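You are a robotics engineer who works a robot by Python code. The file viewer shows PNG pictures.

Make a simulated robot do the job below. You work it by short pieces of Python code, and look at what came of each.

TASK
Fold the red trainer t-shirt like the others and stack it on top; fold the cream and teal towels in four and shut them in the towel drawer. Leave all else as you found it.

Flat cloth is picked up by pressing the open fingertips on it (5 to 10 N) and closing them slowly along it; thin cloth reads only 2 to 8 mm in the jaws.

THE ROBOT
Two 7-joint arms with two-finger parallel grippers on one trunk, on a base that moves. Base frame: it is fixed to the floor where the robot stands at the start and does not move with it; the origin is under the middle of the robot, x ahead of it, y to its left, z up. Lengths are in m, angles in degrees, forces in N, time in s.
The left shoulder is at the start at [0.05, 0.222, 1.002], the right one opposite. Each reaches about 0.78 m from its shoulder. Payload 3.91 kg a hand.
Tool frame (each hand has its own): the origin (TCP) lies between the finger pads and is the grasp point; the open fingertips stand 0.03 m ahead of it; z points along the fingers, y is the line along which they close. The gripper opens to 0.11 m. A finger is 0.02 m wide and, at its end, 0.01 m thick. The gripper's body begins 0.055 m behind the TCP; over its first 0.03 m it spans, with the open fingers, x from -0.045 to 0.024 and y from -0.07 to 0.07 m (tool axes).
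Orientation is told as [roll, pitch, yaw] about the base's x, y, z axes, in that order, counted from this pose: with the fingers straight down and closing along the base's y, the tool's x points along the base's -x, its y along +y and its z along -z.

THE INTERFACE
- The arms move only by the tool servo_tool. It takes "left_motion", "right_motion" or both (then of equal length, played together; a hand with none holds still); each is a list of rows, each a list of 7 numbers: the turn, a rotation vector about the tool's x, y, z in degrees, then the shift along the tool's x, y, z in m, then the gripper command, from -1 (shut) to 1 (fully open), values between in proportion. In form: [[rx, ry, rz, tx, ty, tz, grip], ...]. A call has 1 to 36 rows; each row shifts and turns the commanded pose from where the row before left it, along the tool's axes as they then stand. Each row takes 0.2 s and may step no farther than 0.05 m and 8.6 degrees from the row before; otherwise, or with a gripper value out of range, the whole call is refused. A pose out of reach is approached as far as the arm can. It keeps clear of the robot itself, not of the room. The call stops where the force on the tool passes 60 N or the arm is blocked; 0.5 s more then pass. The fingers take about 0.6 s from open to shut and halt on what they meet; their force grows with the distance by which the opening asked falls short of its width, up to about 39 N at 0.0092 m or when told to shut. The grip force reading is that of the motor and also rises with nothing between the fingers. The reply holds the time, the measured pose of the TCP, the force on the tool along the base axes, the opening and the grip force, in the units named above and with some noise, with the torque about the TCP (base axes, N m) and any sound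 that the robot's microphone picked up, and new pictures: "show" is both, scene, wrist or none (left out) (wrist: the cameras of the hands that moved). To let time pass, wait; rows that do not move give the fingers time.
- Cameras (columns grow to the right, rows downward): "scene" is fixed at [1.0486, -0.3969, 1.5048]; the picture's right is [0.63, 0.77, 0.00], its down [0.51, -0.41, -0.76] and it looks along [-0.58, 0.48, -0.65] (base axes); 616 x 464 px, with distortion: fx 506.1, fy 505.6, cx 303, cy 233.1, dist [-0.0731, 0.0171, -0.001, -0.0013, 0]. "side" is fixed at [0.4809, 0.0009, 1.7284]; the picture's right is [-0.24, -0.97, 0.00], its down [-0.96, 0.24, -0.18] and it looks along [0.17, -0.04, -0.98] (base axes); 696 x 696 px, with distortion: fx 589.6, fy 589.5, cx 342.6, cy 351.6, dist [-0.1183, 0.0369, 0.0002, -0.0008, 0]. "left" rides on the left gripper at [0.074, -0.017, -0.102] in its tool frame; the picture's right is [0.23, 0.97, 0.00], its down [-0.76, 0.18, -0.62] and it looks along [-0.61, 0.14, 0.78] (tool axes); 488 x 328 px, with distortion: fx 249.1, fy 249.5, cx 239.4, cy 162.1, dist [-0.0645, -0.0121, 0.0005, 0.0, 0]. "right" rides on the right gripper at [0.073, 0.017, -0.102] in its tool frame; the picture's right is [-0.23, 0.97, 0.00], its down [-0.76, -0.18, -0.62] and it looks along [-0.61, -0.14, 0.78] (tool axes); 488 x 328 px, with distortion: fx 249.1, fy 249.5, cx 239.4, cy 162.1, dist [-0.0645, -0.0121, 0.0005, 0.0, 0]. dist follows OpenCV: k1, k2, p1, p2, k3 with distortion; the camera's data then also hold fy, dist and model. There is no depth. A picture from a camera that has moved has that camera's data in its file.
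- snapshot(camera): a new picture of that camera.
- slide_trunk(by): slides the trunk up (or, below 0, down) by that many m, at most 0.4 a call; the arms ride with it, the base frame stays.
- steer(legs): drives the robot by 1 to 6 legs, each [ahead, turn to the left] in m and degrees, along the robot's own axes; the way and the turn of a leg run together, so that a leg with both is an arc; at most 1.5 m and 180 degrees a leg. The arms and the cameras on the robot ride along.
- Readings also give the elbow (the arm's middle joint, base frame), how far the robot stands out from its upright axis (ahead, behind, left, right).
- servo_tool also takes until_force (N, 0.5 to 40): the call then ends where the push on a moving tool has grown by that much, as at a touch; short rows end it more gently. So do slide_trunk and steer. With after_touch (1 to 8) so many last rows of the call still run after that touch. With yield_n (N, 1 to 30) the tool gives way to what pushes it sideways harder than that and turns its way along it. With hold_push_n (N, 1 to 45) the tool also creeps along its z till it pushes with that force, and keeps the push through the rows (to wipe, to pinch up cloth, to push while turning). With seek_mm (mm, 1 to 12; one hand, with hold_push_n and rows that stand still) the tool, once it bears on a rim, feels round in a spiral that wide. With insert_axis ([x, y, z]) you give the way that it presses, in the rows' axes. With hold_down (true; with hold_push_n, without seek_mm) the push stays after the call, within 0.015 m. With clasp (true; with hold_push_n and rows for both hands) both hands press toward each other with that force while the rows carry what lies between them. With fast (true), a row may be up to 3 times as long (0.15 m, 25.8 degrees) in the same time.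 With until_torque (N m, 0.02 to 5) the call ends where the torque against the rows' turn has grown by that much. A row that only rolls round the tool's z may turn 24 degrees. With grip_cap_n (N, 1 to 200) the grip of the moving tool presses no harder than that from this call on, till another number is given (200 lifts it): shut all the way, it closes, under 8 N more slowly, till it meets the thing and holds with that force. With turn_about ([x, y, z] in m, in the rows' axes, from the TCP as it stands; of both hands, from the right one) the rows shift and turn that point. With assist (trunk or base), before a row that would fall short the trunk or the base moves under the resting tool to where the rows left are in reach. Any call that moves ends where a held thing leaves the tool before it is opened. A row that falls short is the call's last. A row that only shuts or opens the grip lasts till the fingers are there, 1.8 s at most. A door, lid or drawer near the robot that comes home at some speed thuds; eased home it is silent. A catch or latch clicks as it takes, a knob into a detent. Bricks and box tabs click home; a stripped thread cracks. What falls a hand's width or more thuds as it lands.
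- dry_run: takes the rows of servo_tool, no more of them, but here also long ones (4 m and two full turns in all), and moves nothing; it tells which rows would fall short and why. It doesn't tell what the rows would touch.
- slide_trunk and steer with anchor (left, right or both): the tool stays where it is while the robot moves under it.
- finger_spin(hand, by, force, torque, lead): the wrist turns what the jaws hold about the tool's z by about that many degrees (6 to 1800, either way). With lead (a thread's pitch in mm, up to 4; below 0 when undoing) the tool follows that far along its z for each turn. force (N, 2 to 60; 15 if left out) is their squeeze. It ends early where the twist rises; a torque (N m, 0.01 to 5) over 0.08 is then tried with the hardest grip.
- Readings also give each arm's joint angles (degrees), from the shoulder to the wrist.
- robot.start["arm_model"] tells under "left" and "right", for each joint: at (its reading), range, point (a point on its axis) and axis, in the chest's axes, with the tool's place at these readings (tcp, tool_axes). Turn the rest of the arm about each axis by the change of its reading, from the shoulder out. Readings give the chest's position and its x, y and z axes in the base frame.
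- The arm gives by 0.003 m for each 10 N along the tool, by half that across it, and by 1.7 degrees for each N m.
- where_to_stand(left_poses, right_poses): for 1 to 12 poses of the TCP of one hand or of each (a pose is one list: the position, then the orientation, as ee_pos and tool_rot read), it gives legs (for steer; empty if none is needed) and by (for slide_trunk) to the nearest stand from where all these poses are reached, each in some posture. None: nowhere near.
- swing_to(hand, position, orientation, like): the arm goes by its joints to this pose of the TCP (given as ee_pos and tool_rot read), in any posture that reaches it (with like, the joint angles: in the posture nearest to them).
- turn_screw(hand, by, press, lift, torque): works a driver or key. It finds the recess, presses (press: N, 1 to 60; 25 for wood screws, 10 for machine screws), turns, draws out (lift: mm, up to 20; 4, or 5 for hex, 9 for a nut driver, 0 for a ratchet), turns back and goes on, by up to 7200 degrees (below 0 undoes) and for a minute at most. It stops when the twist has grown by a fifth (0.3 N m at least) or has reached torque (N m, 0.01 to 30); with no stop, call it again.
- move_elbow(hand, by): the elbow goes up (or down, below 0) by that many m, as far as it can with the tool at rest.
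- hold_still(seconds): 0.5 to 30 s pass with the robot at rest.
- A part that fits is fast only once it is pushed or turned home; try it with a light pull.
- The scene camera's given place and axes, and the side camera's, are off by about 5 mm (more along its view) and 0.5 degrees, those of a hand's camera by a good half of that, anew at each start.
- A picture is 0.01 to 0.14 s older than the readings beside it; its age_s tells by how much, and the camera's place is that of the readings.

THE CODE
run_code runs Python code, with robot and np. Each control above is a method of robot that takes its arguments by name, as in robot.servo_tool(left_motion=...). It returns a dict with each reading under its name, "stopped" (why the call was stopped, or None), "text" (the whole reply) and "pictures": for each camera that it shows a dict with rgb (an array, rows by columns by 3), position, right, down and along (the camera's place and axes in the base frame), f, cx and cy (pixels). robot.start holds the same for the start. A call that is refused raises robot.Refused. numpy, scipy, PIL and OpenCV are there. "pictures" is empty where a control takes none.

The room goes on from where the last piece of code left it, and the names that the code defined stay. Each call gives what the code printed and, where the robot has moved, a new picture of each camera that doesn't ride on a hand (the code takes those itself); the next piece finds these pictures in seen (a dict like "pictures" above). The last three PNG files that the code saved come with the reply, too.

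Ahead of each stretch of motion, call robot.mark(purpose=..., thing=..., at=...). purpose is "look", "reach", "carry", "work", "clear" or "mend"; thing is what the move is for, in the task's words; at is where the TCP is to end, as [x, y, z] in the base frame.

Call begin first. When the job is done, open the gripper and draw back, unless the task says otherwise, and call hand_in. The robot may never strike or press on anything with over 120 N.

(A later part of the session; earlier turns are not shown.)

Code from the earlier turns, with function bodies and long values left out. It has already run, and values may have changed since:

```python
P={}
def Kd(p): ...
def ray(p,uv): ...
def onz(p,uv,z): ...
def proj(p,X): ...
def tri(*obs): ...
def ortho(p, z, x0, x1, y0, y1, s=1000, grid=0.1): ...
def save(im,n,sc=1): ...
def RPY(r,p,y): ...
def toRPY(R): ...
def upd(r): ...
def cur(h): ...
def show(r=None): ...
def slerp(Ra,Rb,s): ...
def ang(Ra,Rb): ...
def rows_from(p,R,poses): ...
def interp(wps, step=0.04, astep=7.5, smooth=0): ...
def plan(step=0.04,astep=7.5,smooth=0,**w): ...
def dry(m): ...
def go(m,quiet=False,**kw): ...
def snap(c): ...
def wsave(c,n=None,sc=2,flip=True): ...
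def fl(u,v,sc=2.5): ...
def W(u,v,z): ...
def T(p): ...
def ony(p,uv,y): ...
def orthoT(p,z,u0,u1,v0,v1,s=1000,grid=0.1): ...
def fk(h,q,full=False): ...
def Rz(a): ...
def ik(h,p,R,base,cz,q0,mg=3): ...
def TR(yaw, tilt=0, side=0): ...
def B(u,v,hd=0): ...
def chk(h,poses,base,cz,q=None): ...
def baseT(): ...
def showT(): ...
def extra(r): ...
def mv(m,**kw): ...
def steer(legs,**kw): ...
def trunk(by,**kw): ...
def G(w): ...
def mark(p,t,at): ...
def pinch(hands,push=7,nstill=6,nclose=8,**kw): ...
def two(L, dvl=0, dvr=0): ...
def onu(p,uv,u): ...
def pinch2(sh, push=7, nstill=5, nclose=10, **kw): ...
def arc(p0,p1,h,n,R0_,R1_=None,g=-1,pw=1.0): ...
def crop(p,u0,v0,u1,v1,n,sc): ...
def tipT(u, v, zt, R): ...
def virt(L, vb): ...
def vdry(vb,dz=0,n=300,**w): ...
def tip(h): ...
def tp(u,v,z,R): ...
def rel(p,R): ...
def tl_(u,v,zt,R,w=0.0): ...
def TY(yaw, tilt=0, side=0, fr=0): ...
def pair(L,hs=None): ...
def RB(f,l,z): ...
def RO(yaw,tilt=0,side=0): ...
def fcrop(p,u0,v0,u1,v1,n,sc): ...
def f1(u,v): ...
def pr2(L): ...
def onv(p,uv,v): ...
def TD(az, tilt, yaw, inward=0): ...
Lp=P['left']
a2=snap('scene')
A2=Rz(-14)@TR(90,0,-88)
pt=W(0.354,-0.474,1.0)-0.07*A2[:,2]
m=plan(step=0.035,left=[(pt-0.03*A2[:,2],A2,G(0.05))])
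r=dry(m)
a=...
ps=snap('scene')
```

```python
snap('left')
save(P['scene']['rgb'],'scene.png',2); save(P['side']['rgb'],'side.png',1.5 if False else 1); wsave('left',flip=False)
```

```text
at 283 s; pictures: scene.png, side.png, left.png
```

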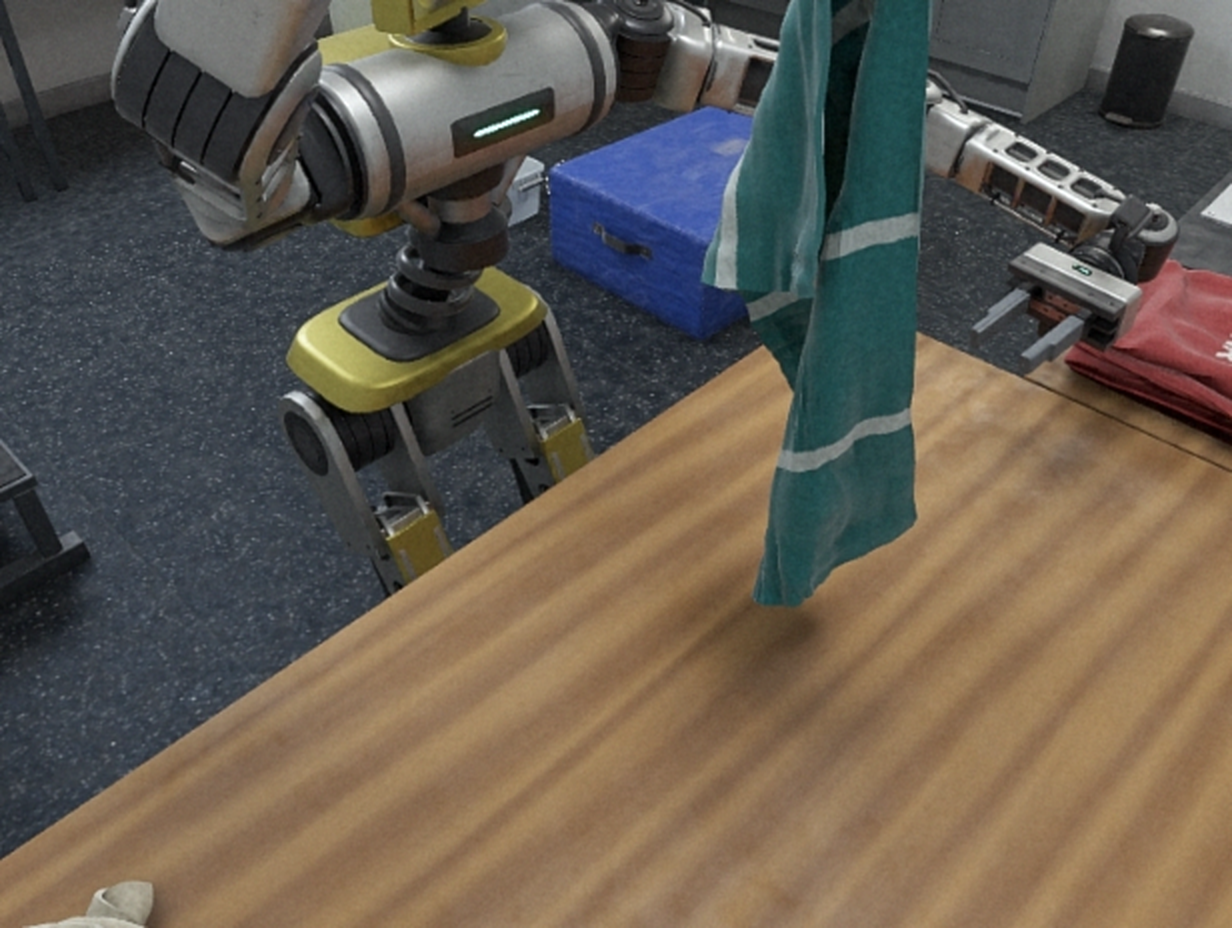

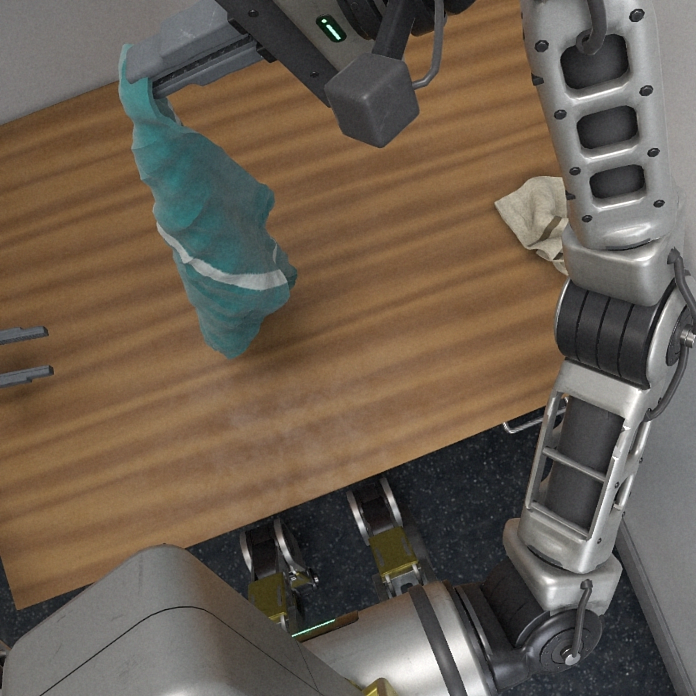

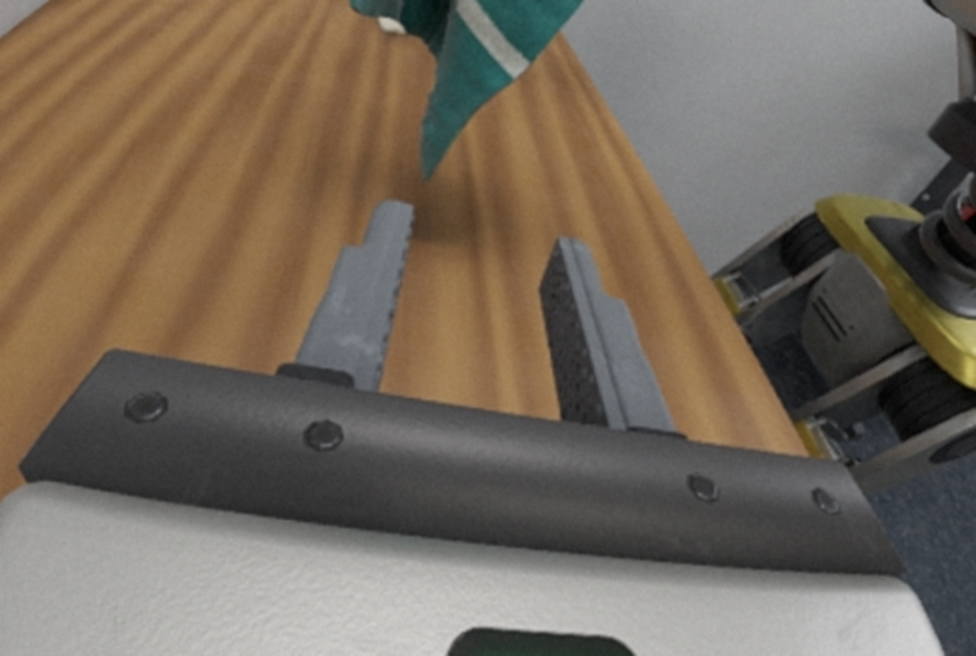

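```python
X,e=tri((P['scene'],(916/2,520/2)),(P['left'],(352/2,8/2))); print('C3',T(X),e)
X4,e=tri((P['scene'],(757/2,603/2)),(P['left'],(428/2,180/2))); print('C4',T(X4),e)
X5,e=tri((P['scene'],(835/2,568/2)),(P['left'],(432/2,45/2))); print('mid',T(X5),e)
c3=T(X)
for yaw in (-5,5,15,25):
  for sd in (-88,-70):
    R=Rz(yaw)@TR(90,0,sd)
    g=W(*c3)+[0,0,0.02]
    m=plan(left=[(g-0.08*R[:,2],R),(g,R)])
    r=robot.dry_run(**m); print(yaw,sd,r['text'][:150].replace('\n',' | '))
crop(P['scene'],340,160,500,320,'c.png',6)
```

```text
C3 [ 0.3543 -0.4675  0.9873] [0.0013, 0.0013]
C4 [ 0.2706 -0.5106  0.8507] [0.0137, 0.0137]
mid [ 0.3098 -0.5152  0.9525] [0.0136, 0.0136]
-5 -88 every row is in reach
-5 -70 every row is in reach
5 -88 every row is in reach
5 -70 every row is in reach
15 -88 every row is in reach
15 -70 every row is in reach
25 -88 every row is in reach
25 -70 every row is in reach
at 283 s; pictures: scene, side, c.png
```

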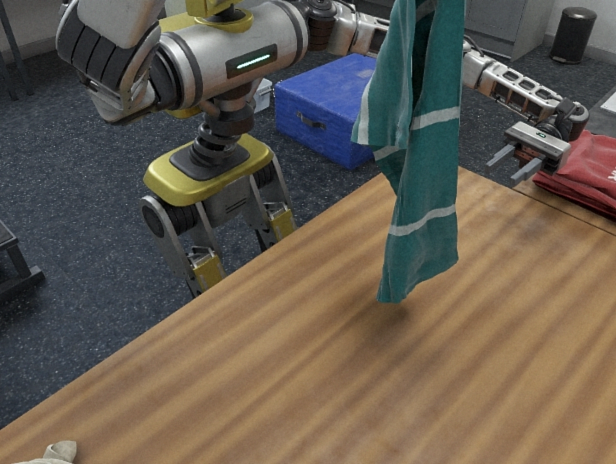

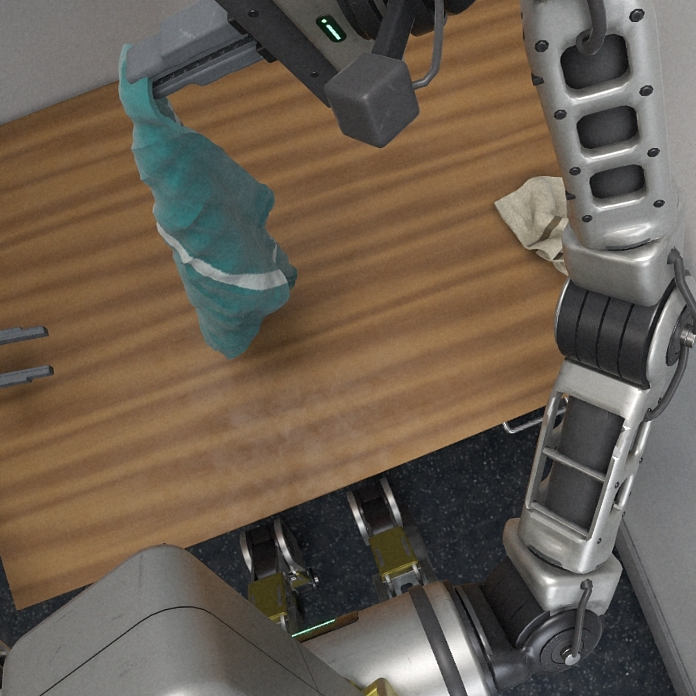

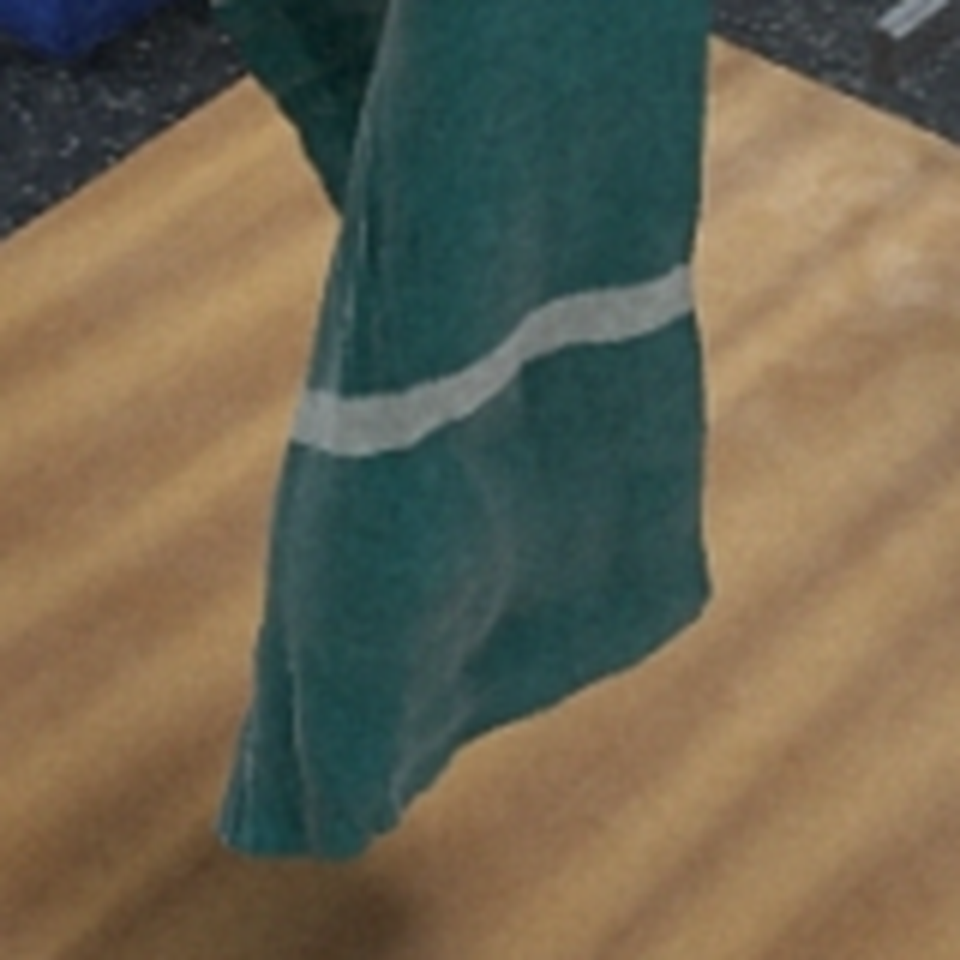

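```python
RL=Rz(-5)@TR(90,0,-88)
g=W(*c3)+[0,0,0.012]
pre=g-0.09*RL[:,2]
mark('reach','teal towel',g)
r=mv(plan(step=0.035,left=[(pre,RL,G(0.06))]))
snap('left'); snap('scene'); wsave('left',flip=False); crop(P['scene'],380,160,560,320,'c.png',5)
```

```text
t 285.3 stopped: None | left joints allow a turn about the tool's z of: [80.0, -290.0] | stops so far: 1
baseT [-0.2108 -0.447   0.1005] cz 1.154 stands [0.64, 0.29, 0.38, 0.4]
  left T [ 0.3618 -0.3779  1.0014] F [-0.9, -0.9, -0.1] w 0.0597 gf 0.1 q [70.0, 23.2, -74.7, 40.3, -18.0, 78.9, -98.9] elT [ 0.1021 -0.1284  1.063 ]
  right T [ 0.2619 -0.5453  1.4645] F [-1.0, -0.1, -1.6] w 0.0025 gf 38.7 q [124.3, 24.0, -57.7, 48.9, -59.1, 89.6, -111.2] elT [ 0.0596 -0.7781  1.32  ]
at 286 s; pictures: scene, side, left.png, c.png
```

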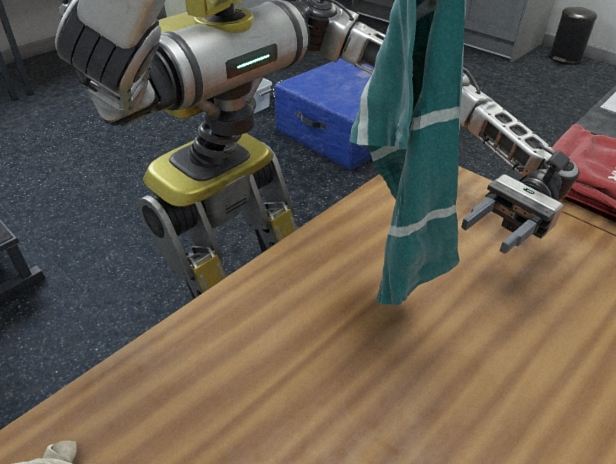

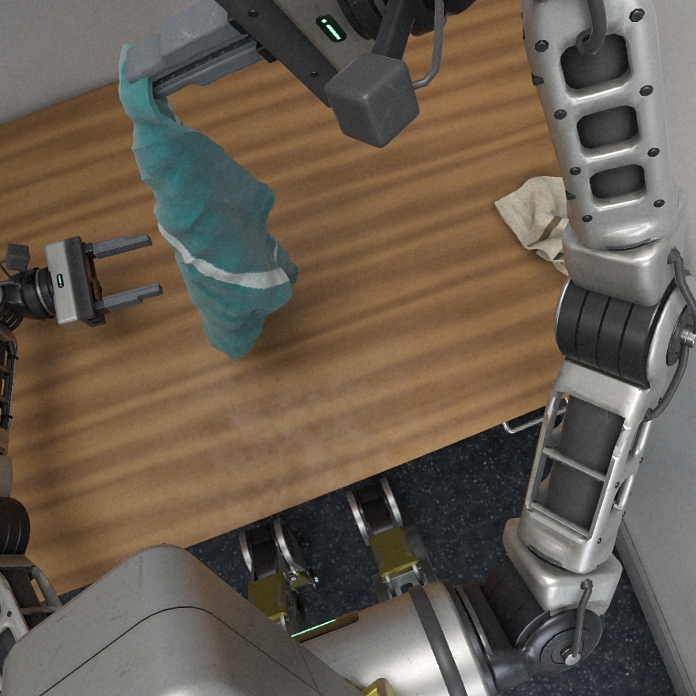

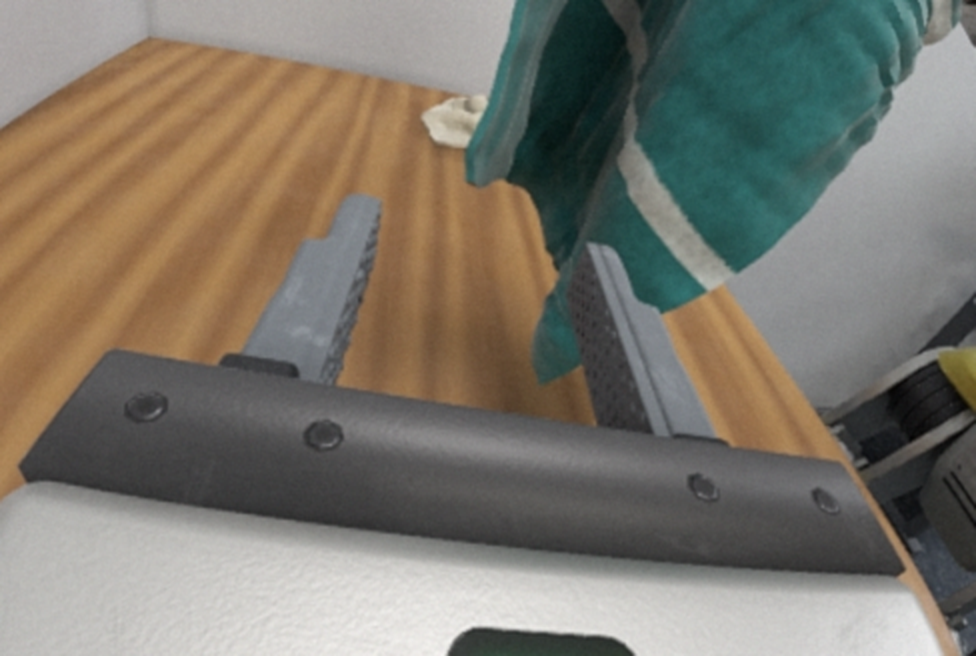

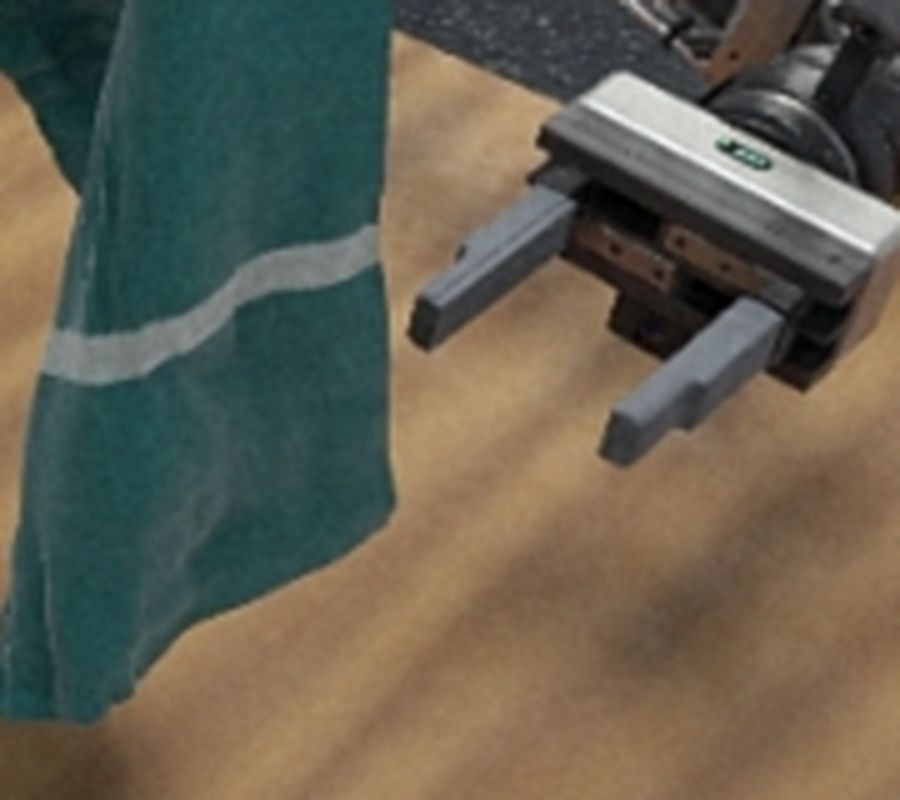

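```python
X,e=tri((P['scene'],(380+394/5,160+515/5)),(P['left'],(472/2,183/2))); print('C3',T(X),e)
X2,e=tri((P['scene'],(380+190/5,160+630/5)),(P['left'],(525/2,188/2))); print('m',T(X2),e)
p,R=cur('left'); print(R.T@(X-p), R.T@(X2-p))
crop(P['left'],190,0,340,140,'c.png',6)
```

```text
C3 [ 0.3568 -0.472   0.9881] [0.0032, 0.0032]
m [ 0.3226 -0.5272  0.9627] [0.0084, 0.0084]
[-0.0091 -0.0036  0.0947] [-0.0318  0.0254  0.1539]
at 286 s; pictures: c.png
```

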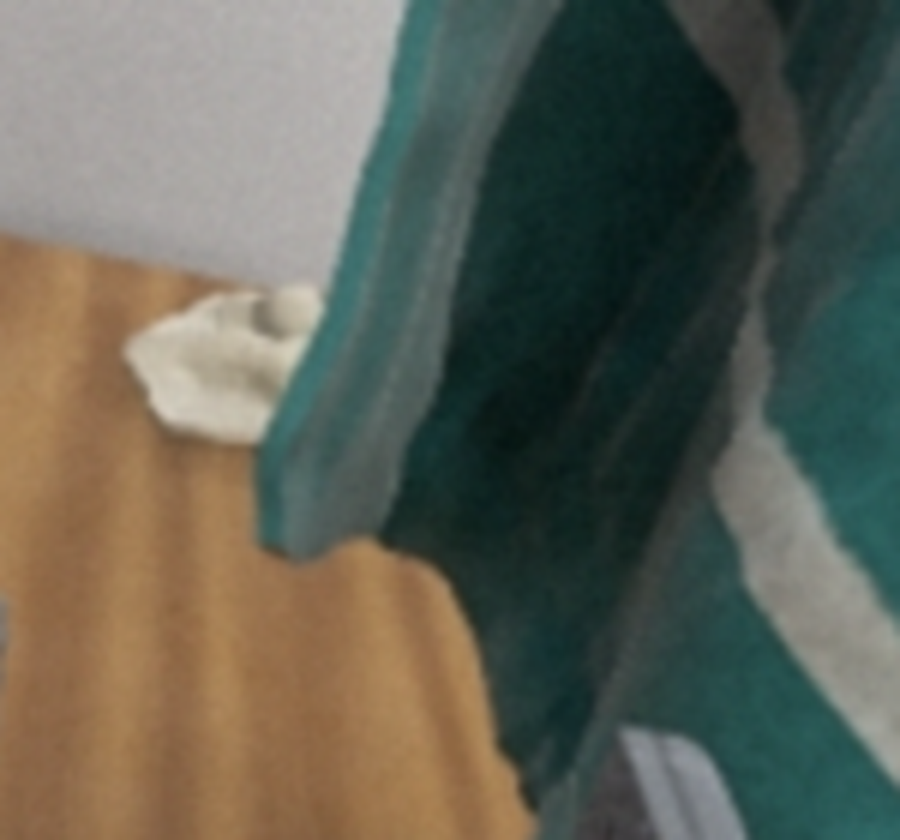

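```python
p,R=cur('left')
g=p+R@np.array([0.003,0.002,0.090])
mark('reach','teal towel',g)
r=mv(plan(step=0.025,left=[(g,R,G(0.045)),(g,R,G(0.03)),(g,R,G(0.015)),(g,R,-1),(g,R,-1)]))
snap('left'); snap('scene'); wsave('left',flip=False); crop(P['scene'],380,160,560,320,'c.png',5)
```

```text
t 287.9 stopped: None | left joints allow a turn about the tool's z of: [80.0, -290.0] | stops so far: 1
baseT [-0.2108 -0.447   0.1005] cz 1.1543 stands [0.63, 0.29, 0.36, 0.4]
  left T [ 0.3512 -0.4679  1.0007] F [-0.7, -0.2, 0.6] w 0.0027 gf 38.6 q [69.5, 17.1, -77.0, 46.6, -17.2, 66.2, -98.5] elT [ 0.1094 -0.1595  1.057 ]
  right T [ 0.2618 -0.5453  1.4646] F [-0.5, -0.3, -1.2] w 0.0025 gf 39.1 q [124.2, 24.1, -57.7, 49.0, -59.1, 89.6, -111.2] elT [ 0.0595 -0.7791  1.32  ]
at 288 s; pictures: scene, side, left.png, c.png
```

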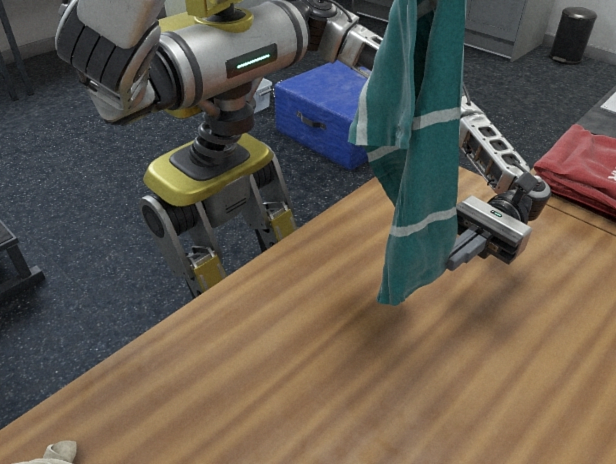

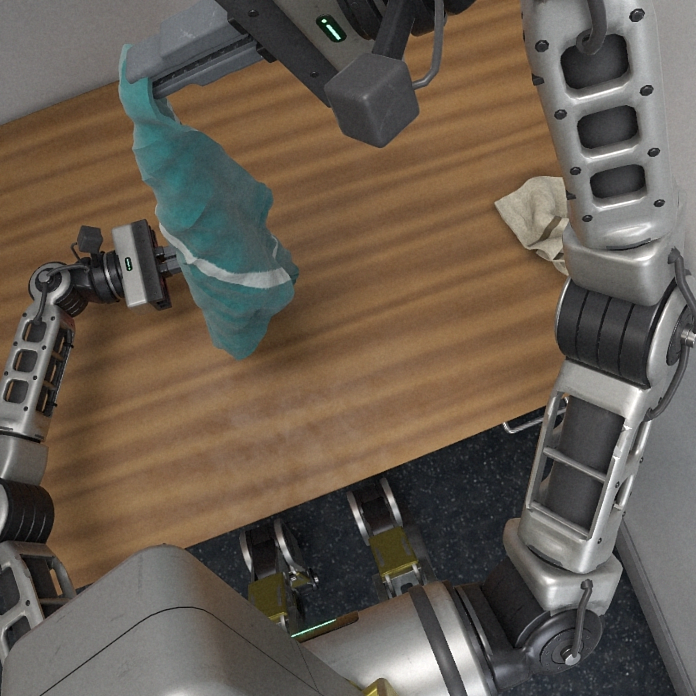

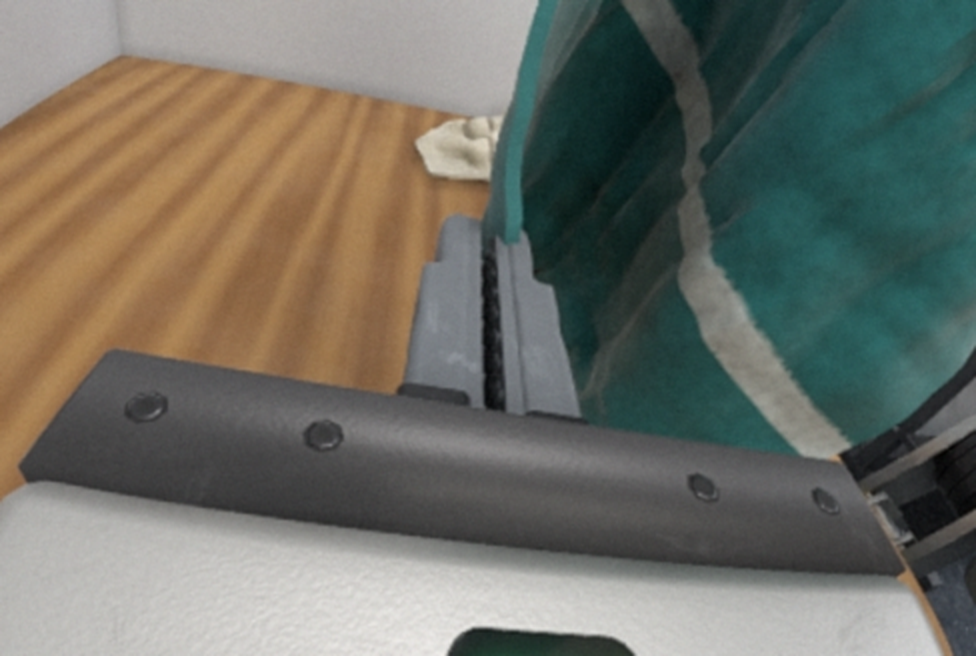

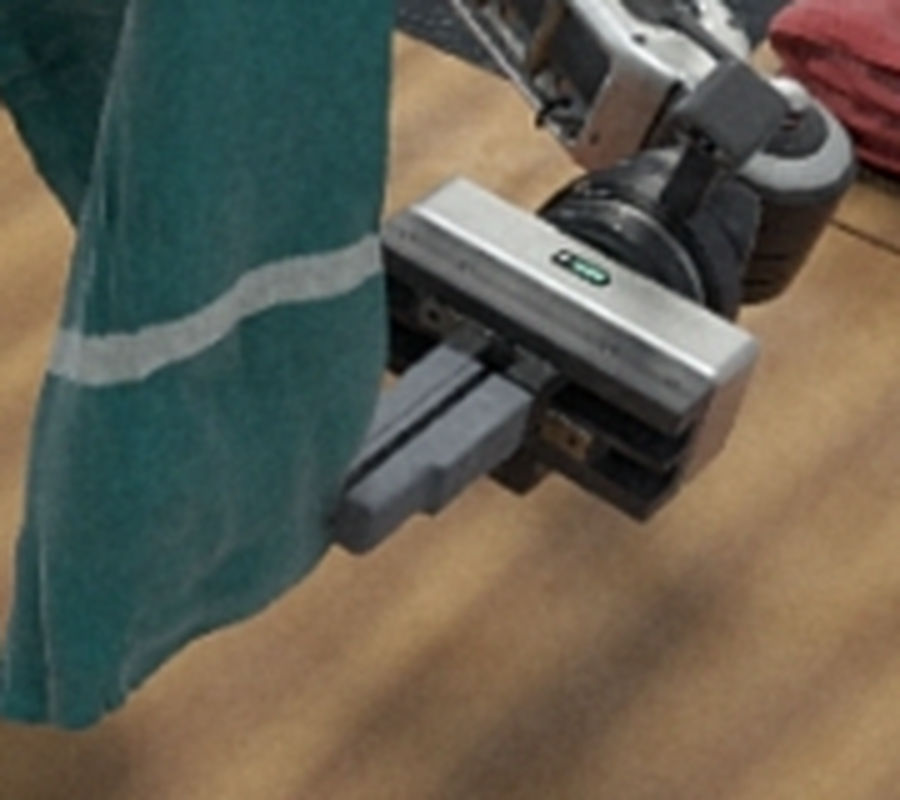

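```python
p,R=cur('left')
im=P['left']['rgb']; 
pts=np.array([p+R@np.array([x,0,z]) for x in (0.01,) for z in (0.03,0.02,0.01,0,-0.01)])
print(proj(P['left'],pts)); print(proj(P['scene'],pts))
crop(P['left'],210,80,290,170,'c.png',10); crop(P['scene'],420,220,500,290,'d.png',10)
```

```text
[[242.7951 107.3801]
 [242.9986 115.5108]
 [243.2265 124.6507]
 [243.4834 134.9939]
 [243.7749 146.7858]]
[[445.8107 257.1079]
 [450.0381 253.7376]
 [454.2051 250.4132]
 [458.3126 247.1338]
 [462.3617 243.8987]]
at 288 s; pictures: c.png, d.png
```

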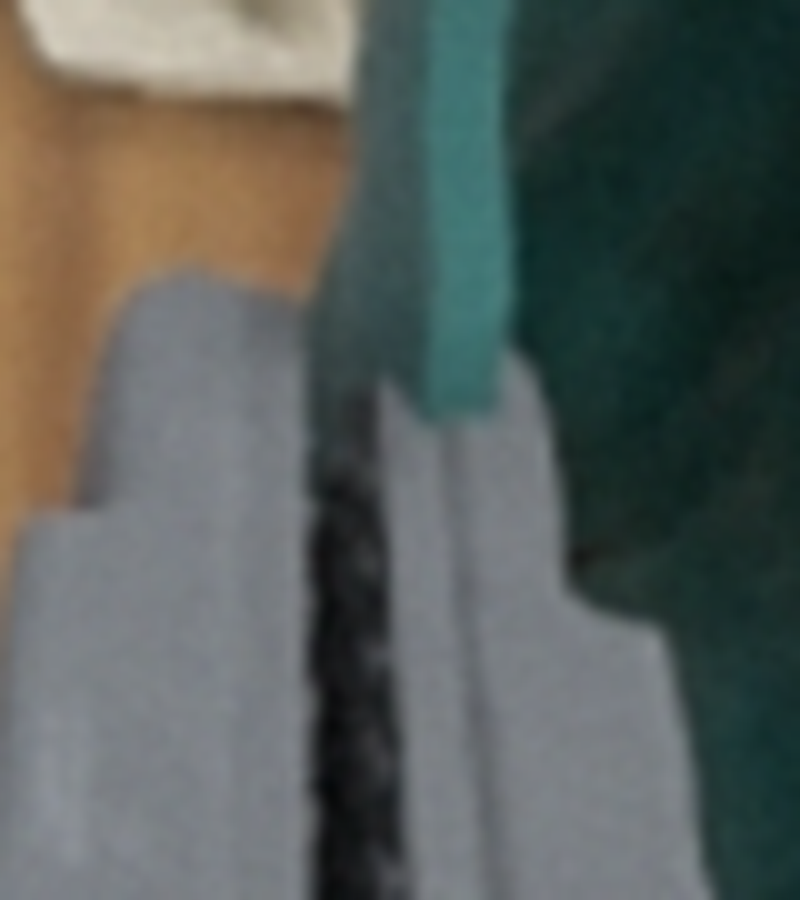

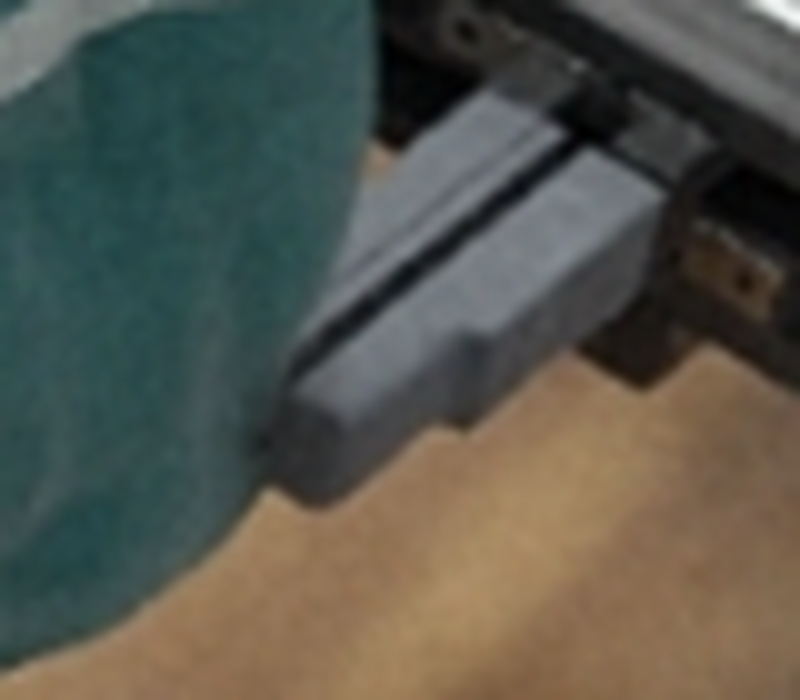

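```python
print(tipT('left'),tipT('right'), np.linalg.norm(tip('left')-tip('right')))
def pv(L):
    # (u, vc, z, sep, tilt, inward[, g]) two hands side by side along v, closing along u
    l=[];r=[]
    for x in L:
        u,vc,z,sep,tl,inw=x[:6]
        A=TR(90,tl,-inw);Bq=TR(-90,tl,inw)
        l.append((tp(u,vc+sep/2,z,A),A,*x[6:])); r.append((tp(u,vc-sep/2,z,Bq),Bq,*x[6:]))
    return dict(left=l,right=r)
vc=-0.32
Rr0=cur('right')[1]; Rl0=cur('left')[1]
end=pv([(0.15,vc,1.16,0.445,30,30)])
Rl1=slerp(Rl0,end['left'][0][1],0.25); Rl2=slerp(Rl0,end['left'][0][1],0.55);Rl3=slerp(Rl0,end['left'][0][1],0.8)
Rr1=slerp(Rr0,end['right'][0][1],0.15); Rr2=slerp(Rr0,end['right'][0][1],0.4);Rr3=slerp(Rr0,end['right'][0][1],0.7)
Lw=[(0.31,-0.37,1.05),(0.26,-0.24,1.13),(0.20,-0.14,1.16)]
Rw=[(0.26,-0.52,1.45),(0.24,-0.53,1.44),(0.20,-0.54,1.32)]
for a,b in zip(Lw,Rw): print(np.linalg.norm(np.array(a)-b))
w1=dict(left=[(tp(*a,R),R) for a,R in zip(Lw,(Rl1,Rl2,Rl3))]+end['left'],right=[(tp(*a,R),R) for a,R in zip(Rw,(Rr1,Rr2,Rr3))]+end['right'])
lay=pv([(0.20,vc,1.09,0.445,30,25),(0.30,vc,0.99,0.445,30,20),(0.40,vc,0.88,0.445,30,10),(0.28,vc,0.95,0.445,30,10),(0.14,vc,0.85,0.445,35,5)])
m=plan(step=0.1,astep=25,**{h:w1[h]+lay[h] for h in w1}); print(len(m['left_motion'])); dry(m)
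```

```text
Traceback (most recent call last):
  File "code94", line 1, in <module>
    print(tipT('left'),tipT('right'), np.linalg.norm(tip('left')-tip('right')))
          ~~~~^^^^^^^^
TypeError: tipT() missing 3 required positional arguments: 'v', 'zt', and 'R'
at 288 s; pictures: none, as the robot has not moved
```

```python
print(T(tip('left')),T(tip('right')), np.linalg.norm(tip('left')-tip('right')))
def pv(L):
    # (u, vc, z, sep, tilt, inward[, g]) two hands side by side along v, closing along u
    l=[];r=[]
    for x in L:
        u,vc,z,sep,tl,inw=x[:6]
        A=TR(90,tl,-inw);Bq=TR(-90,tl,inw)
        l.append((tp(u,vc+sep/2,z,A),A,*x[6:])); r.append((tp(u,vc-sep/2,z,Bq),Bq,*x[6:]))
    return dict(left=l,right=r)
vc=-0.32
Rr0=cur('right')[1]; Rl0=cur('left')[1]
end=pv([(0.15,vc,1.16,0.445,30,30)])
Rl1=slerp(Rl0,end['left'][0][1],0.25); Rl2=slerp(Rl0,end['left'][0][1],0.55);Rl3=slerp(Rl0,end['left'][0][1],0.8)
Rr1=slerp(Rr0,end['right'][0][1],0.15); Rr2=slerp(Rr0,end['right'][0][1],0.4);Rr3=slerp(Rr0,end['right'][0][1],0.7)
Lw=[(0.31,-0.37,1.05),(0.26,-0.24,1.13),(0.20,-0.14,1.16)]
Rw=[(0.26,-0.52,1.45),(0.24,-0.53,1.44),(0.20,-0.54,1.32)]
for a,b in zip(Lw,Rw): print(np.linalg.norm(np.array(a)-b))
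w1=dict(left=[(tp(*a,R),R) for a,R in zip(Lw,(Rl1,Rl2,Rl3))]+end['left'],right=[(tp(*a,R),R) for a,R in zip(Rw,(Rr1,Rr2,Rr3))]+end['right'])
lay=pv([(0.20,vc,1.09,0.445,30,25),(0.30,vc,0.99,0.445,30,20),(0.40,vc,0.88,0.445,30,10),(0.28,vc,0.95,0.445,30,10),(0.14,vc,0.85,0.445,35,5)])
m=plan(step=0.1,astep=25,**{h:w1[h]+lay[h] for h in w1}); print(len(m['left_motion'])); dry(m)
```

```text
[ 0.3486 -0.4978  0.9996] [ 0.2699 -0.5201  1.4504] 0.45819523430334114
0.43011626335213127
0.4249705872175156
0.4308131845707604
17
every row is in reach
at 289 s; pictures: scene, side
```

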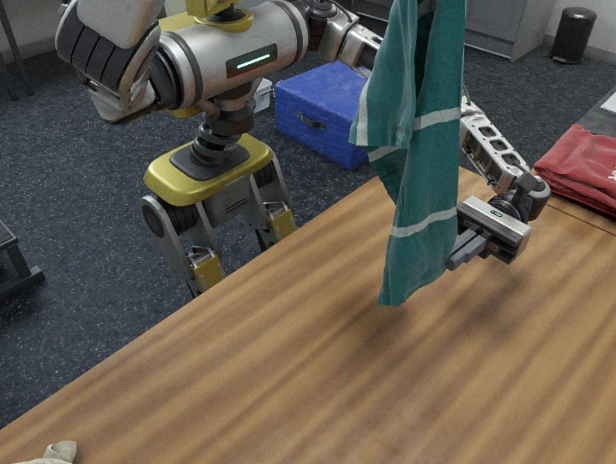

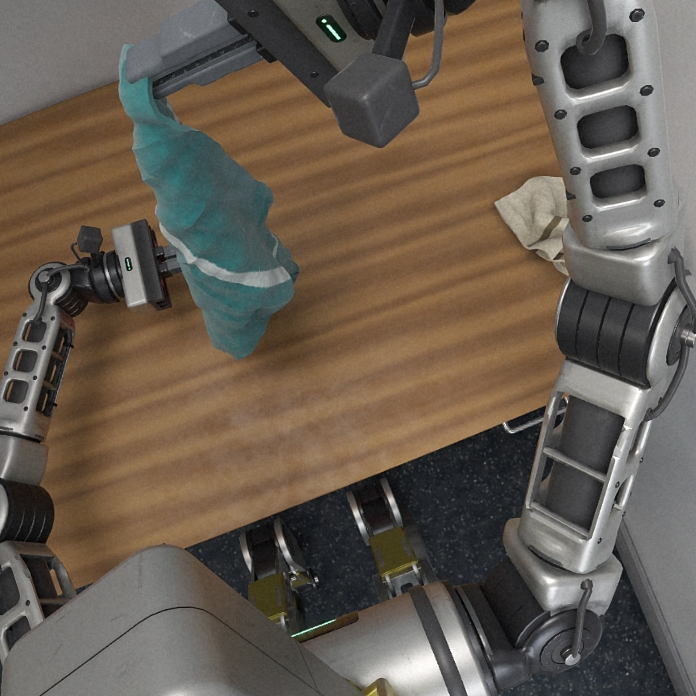

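```python
end=pv([(0.15,vc,1.17,0.435,30,30)])
w1=dict(left=[(tp(*a,R),R) for a,R in zip(Lw,(Rl1,Rl2,Rl3))]+end['left'],right=[(tp(*a,R),R) for a,R in zip(Rw,(Rr1,Rr2,Rr3))]+end['right'])
m=plan(step=0.03,astep=6,smooth=2,**w1); print(len(m['left_motion']))
mark('work','teal towel',end['left'][0][0])
r=mv(m)
snap('scene');snap('left');snap('right'); save(P['scene']['rgb'],'scene.png',2); wsave('left'); wsave('right')
```

```text
22
t 293.6 stopped: None | left joints allow a turn about the tool's z of: [110.0, -220.0] | right joints allow a turn about the tool's z of: [170.0, -170.0] | stops so far: 1
baseT [-0.2108 -0.447   0.1005] cz 1.1542 stands [0.38, 0.29, 0.58, 0.52]
  left T [ 0.1371 -0.0884  1.1946] F [-1.8, -0.5, -0.5] w 0.0027 gf 38.9 q [110.7, 94.5, -70.4, 113.3, -61.9, 87.3, -54.1] elT [-0.1707  0.0703  1.159 ]
  right T [ 0.1354 -0.5505  1.1926] F [0.5, 1.0, -0.2] w 0.0025 gf 38.9 q [124.0, 55.4, -81.8, 131.6, -78.0, 71.2, 1.7] elT [-0.0125 -0.9062  1.26  ]
at 294 s; pictures: scene, side, scene.png, left.png, right.png
```

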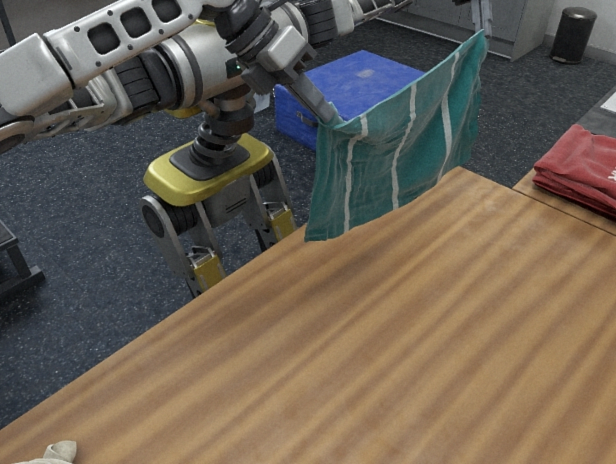

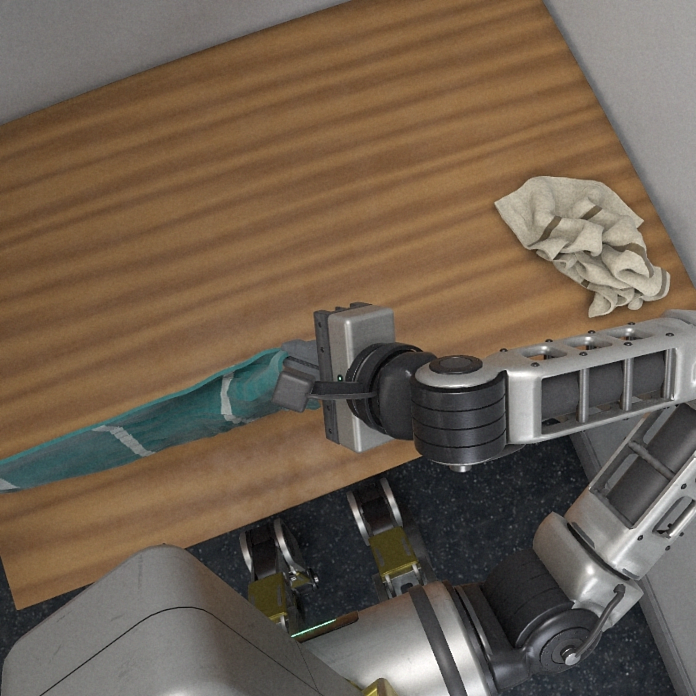

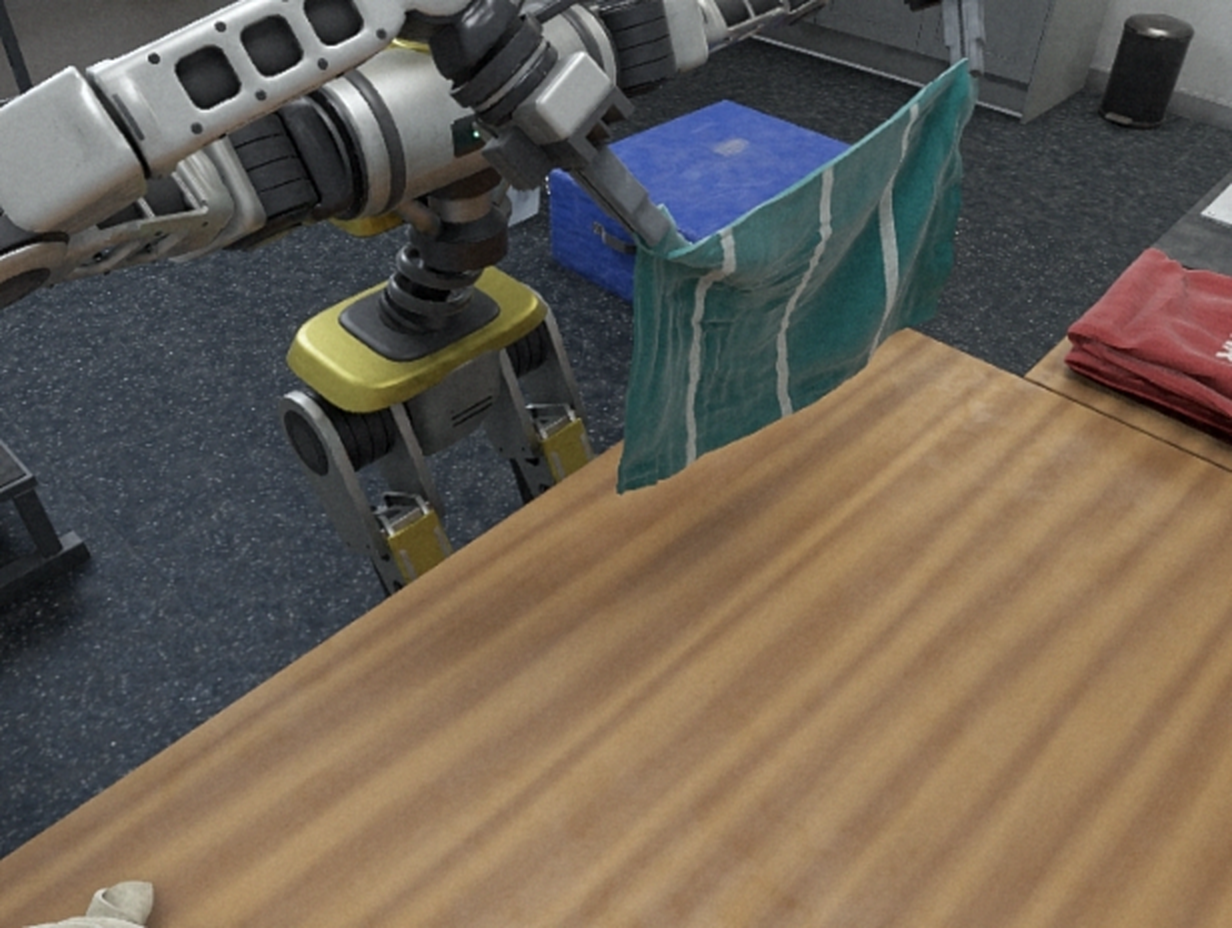

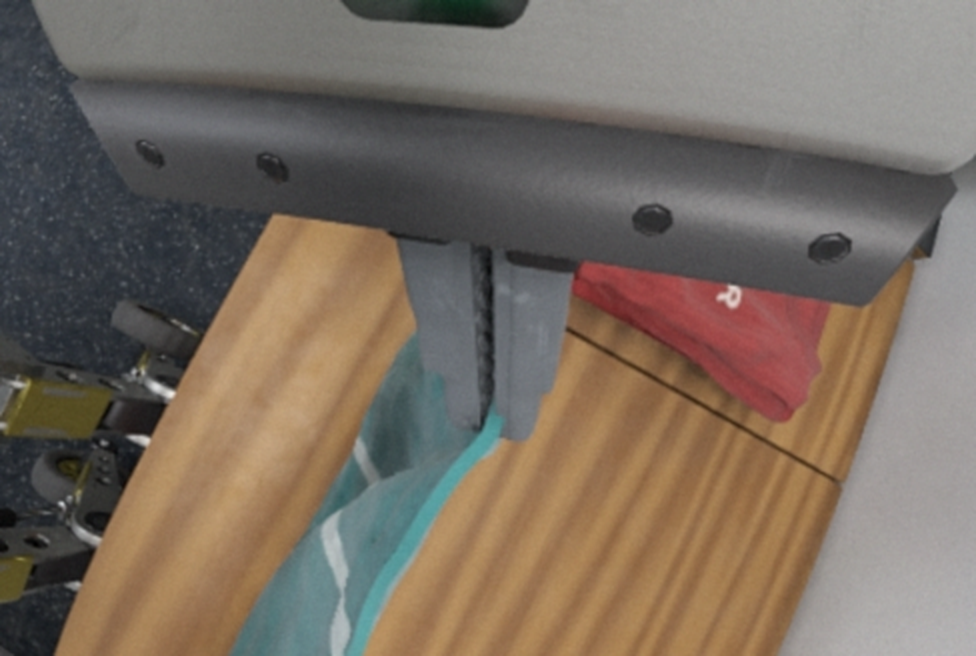

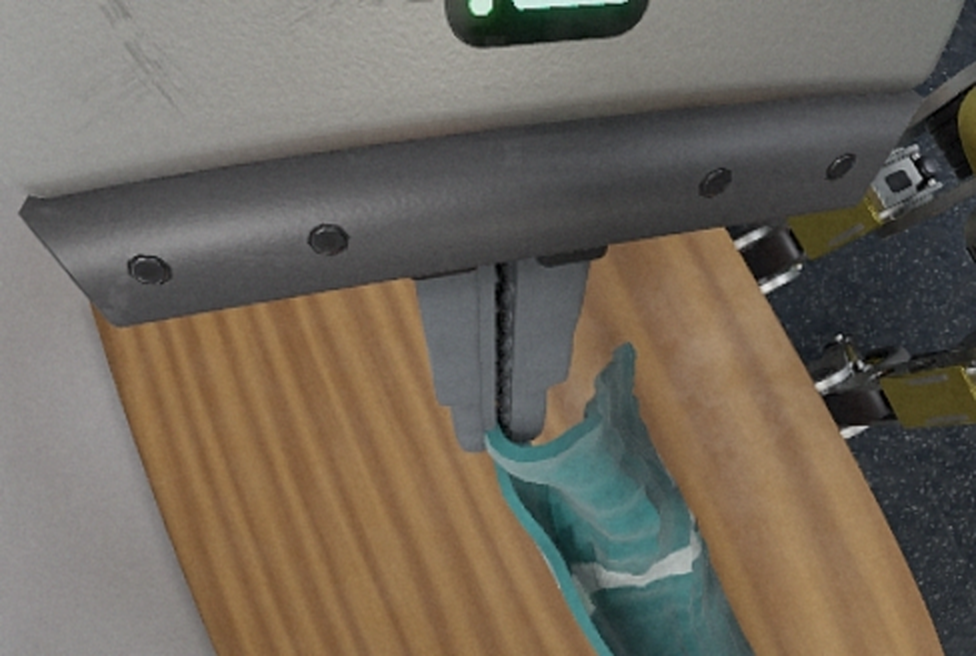

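```python
snap('scene');snap('side');snap('right')
crop(P['scene'],290,80,400,190,'c.png',8); crop(P['side'],200,320,340,440,'d.png',7)
for uv in [(618,493),(690,462),(790,412),(870,360),(935,315),(690,245),(728,232),(826,170),(915,105),(965,62)]:
    print(uv,T(onu(P['scene'],(uv[0]/2,uv[1]/2),0.15)))
fcrop(P['right'],200,150,340,290,'e.png',6)
```

```text
(618, 493) [-0.353  -1.0781  0.9533]
(690, 462) [-0.3418 -0.9865  0.9291]
(790, 412) [-0.3229 -0.8327  0.8975]
(870, 360) [-0.3047 -0.6847  0.8847]
(935, 315) [-0.2873 -0.5433  0.8767]
(690, 245) [-0.344  -1.0045  1.1478]
(728, 232) [-0.3385 -0.9597  1.1411]
(826, 170) [-0.3227 -0.8315  1.1492]
(915, 105) [-0.306  -0.6955  1.167 ]
(965, 62) [-0.2957 -0.6111  1.1853]
at 297 s; pictures: c.png, d.png, e.png
```

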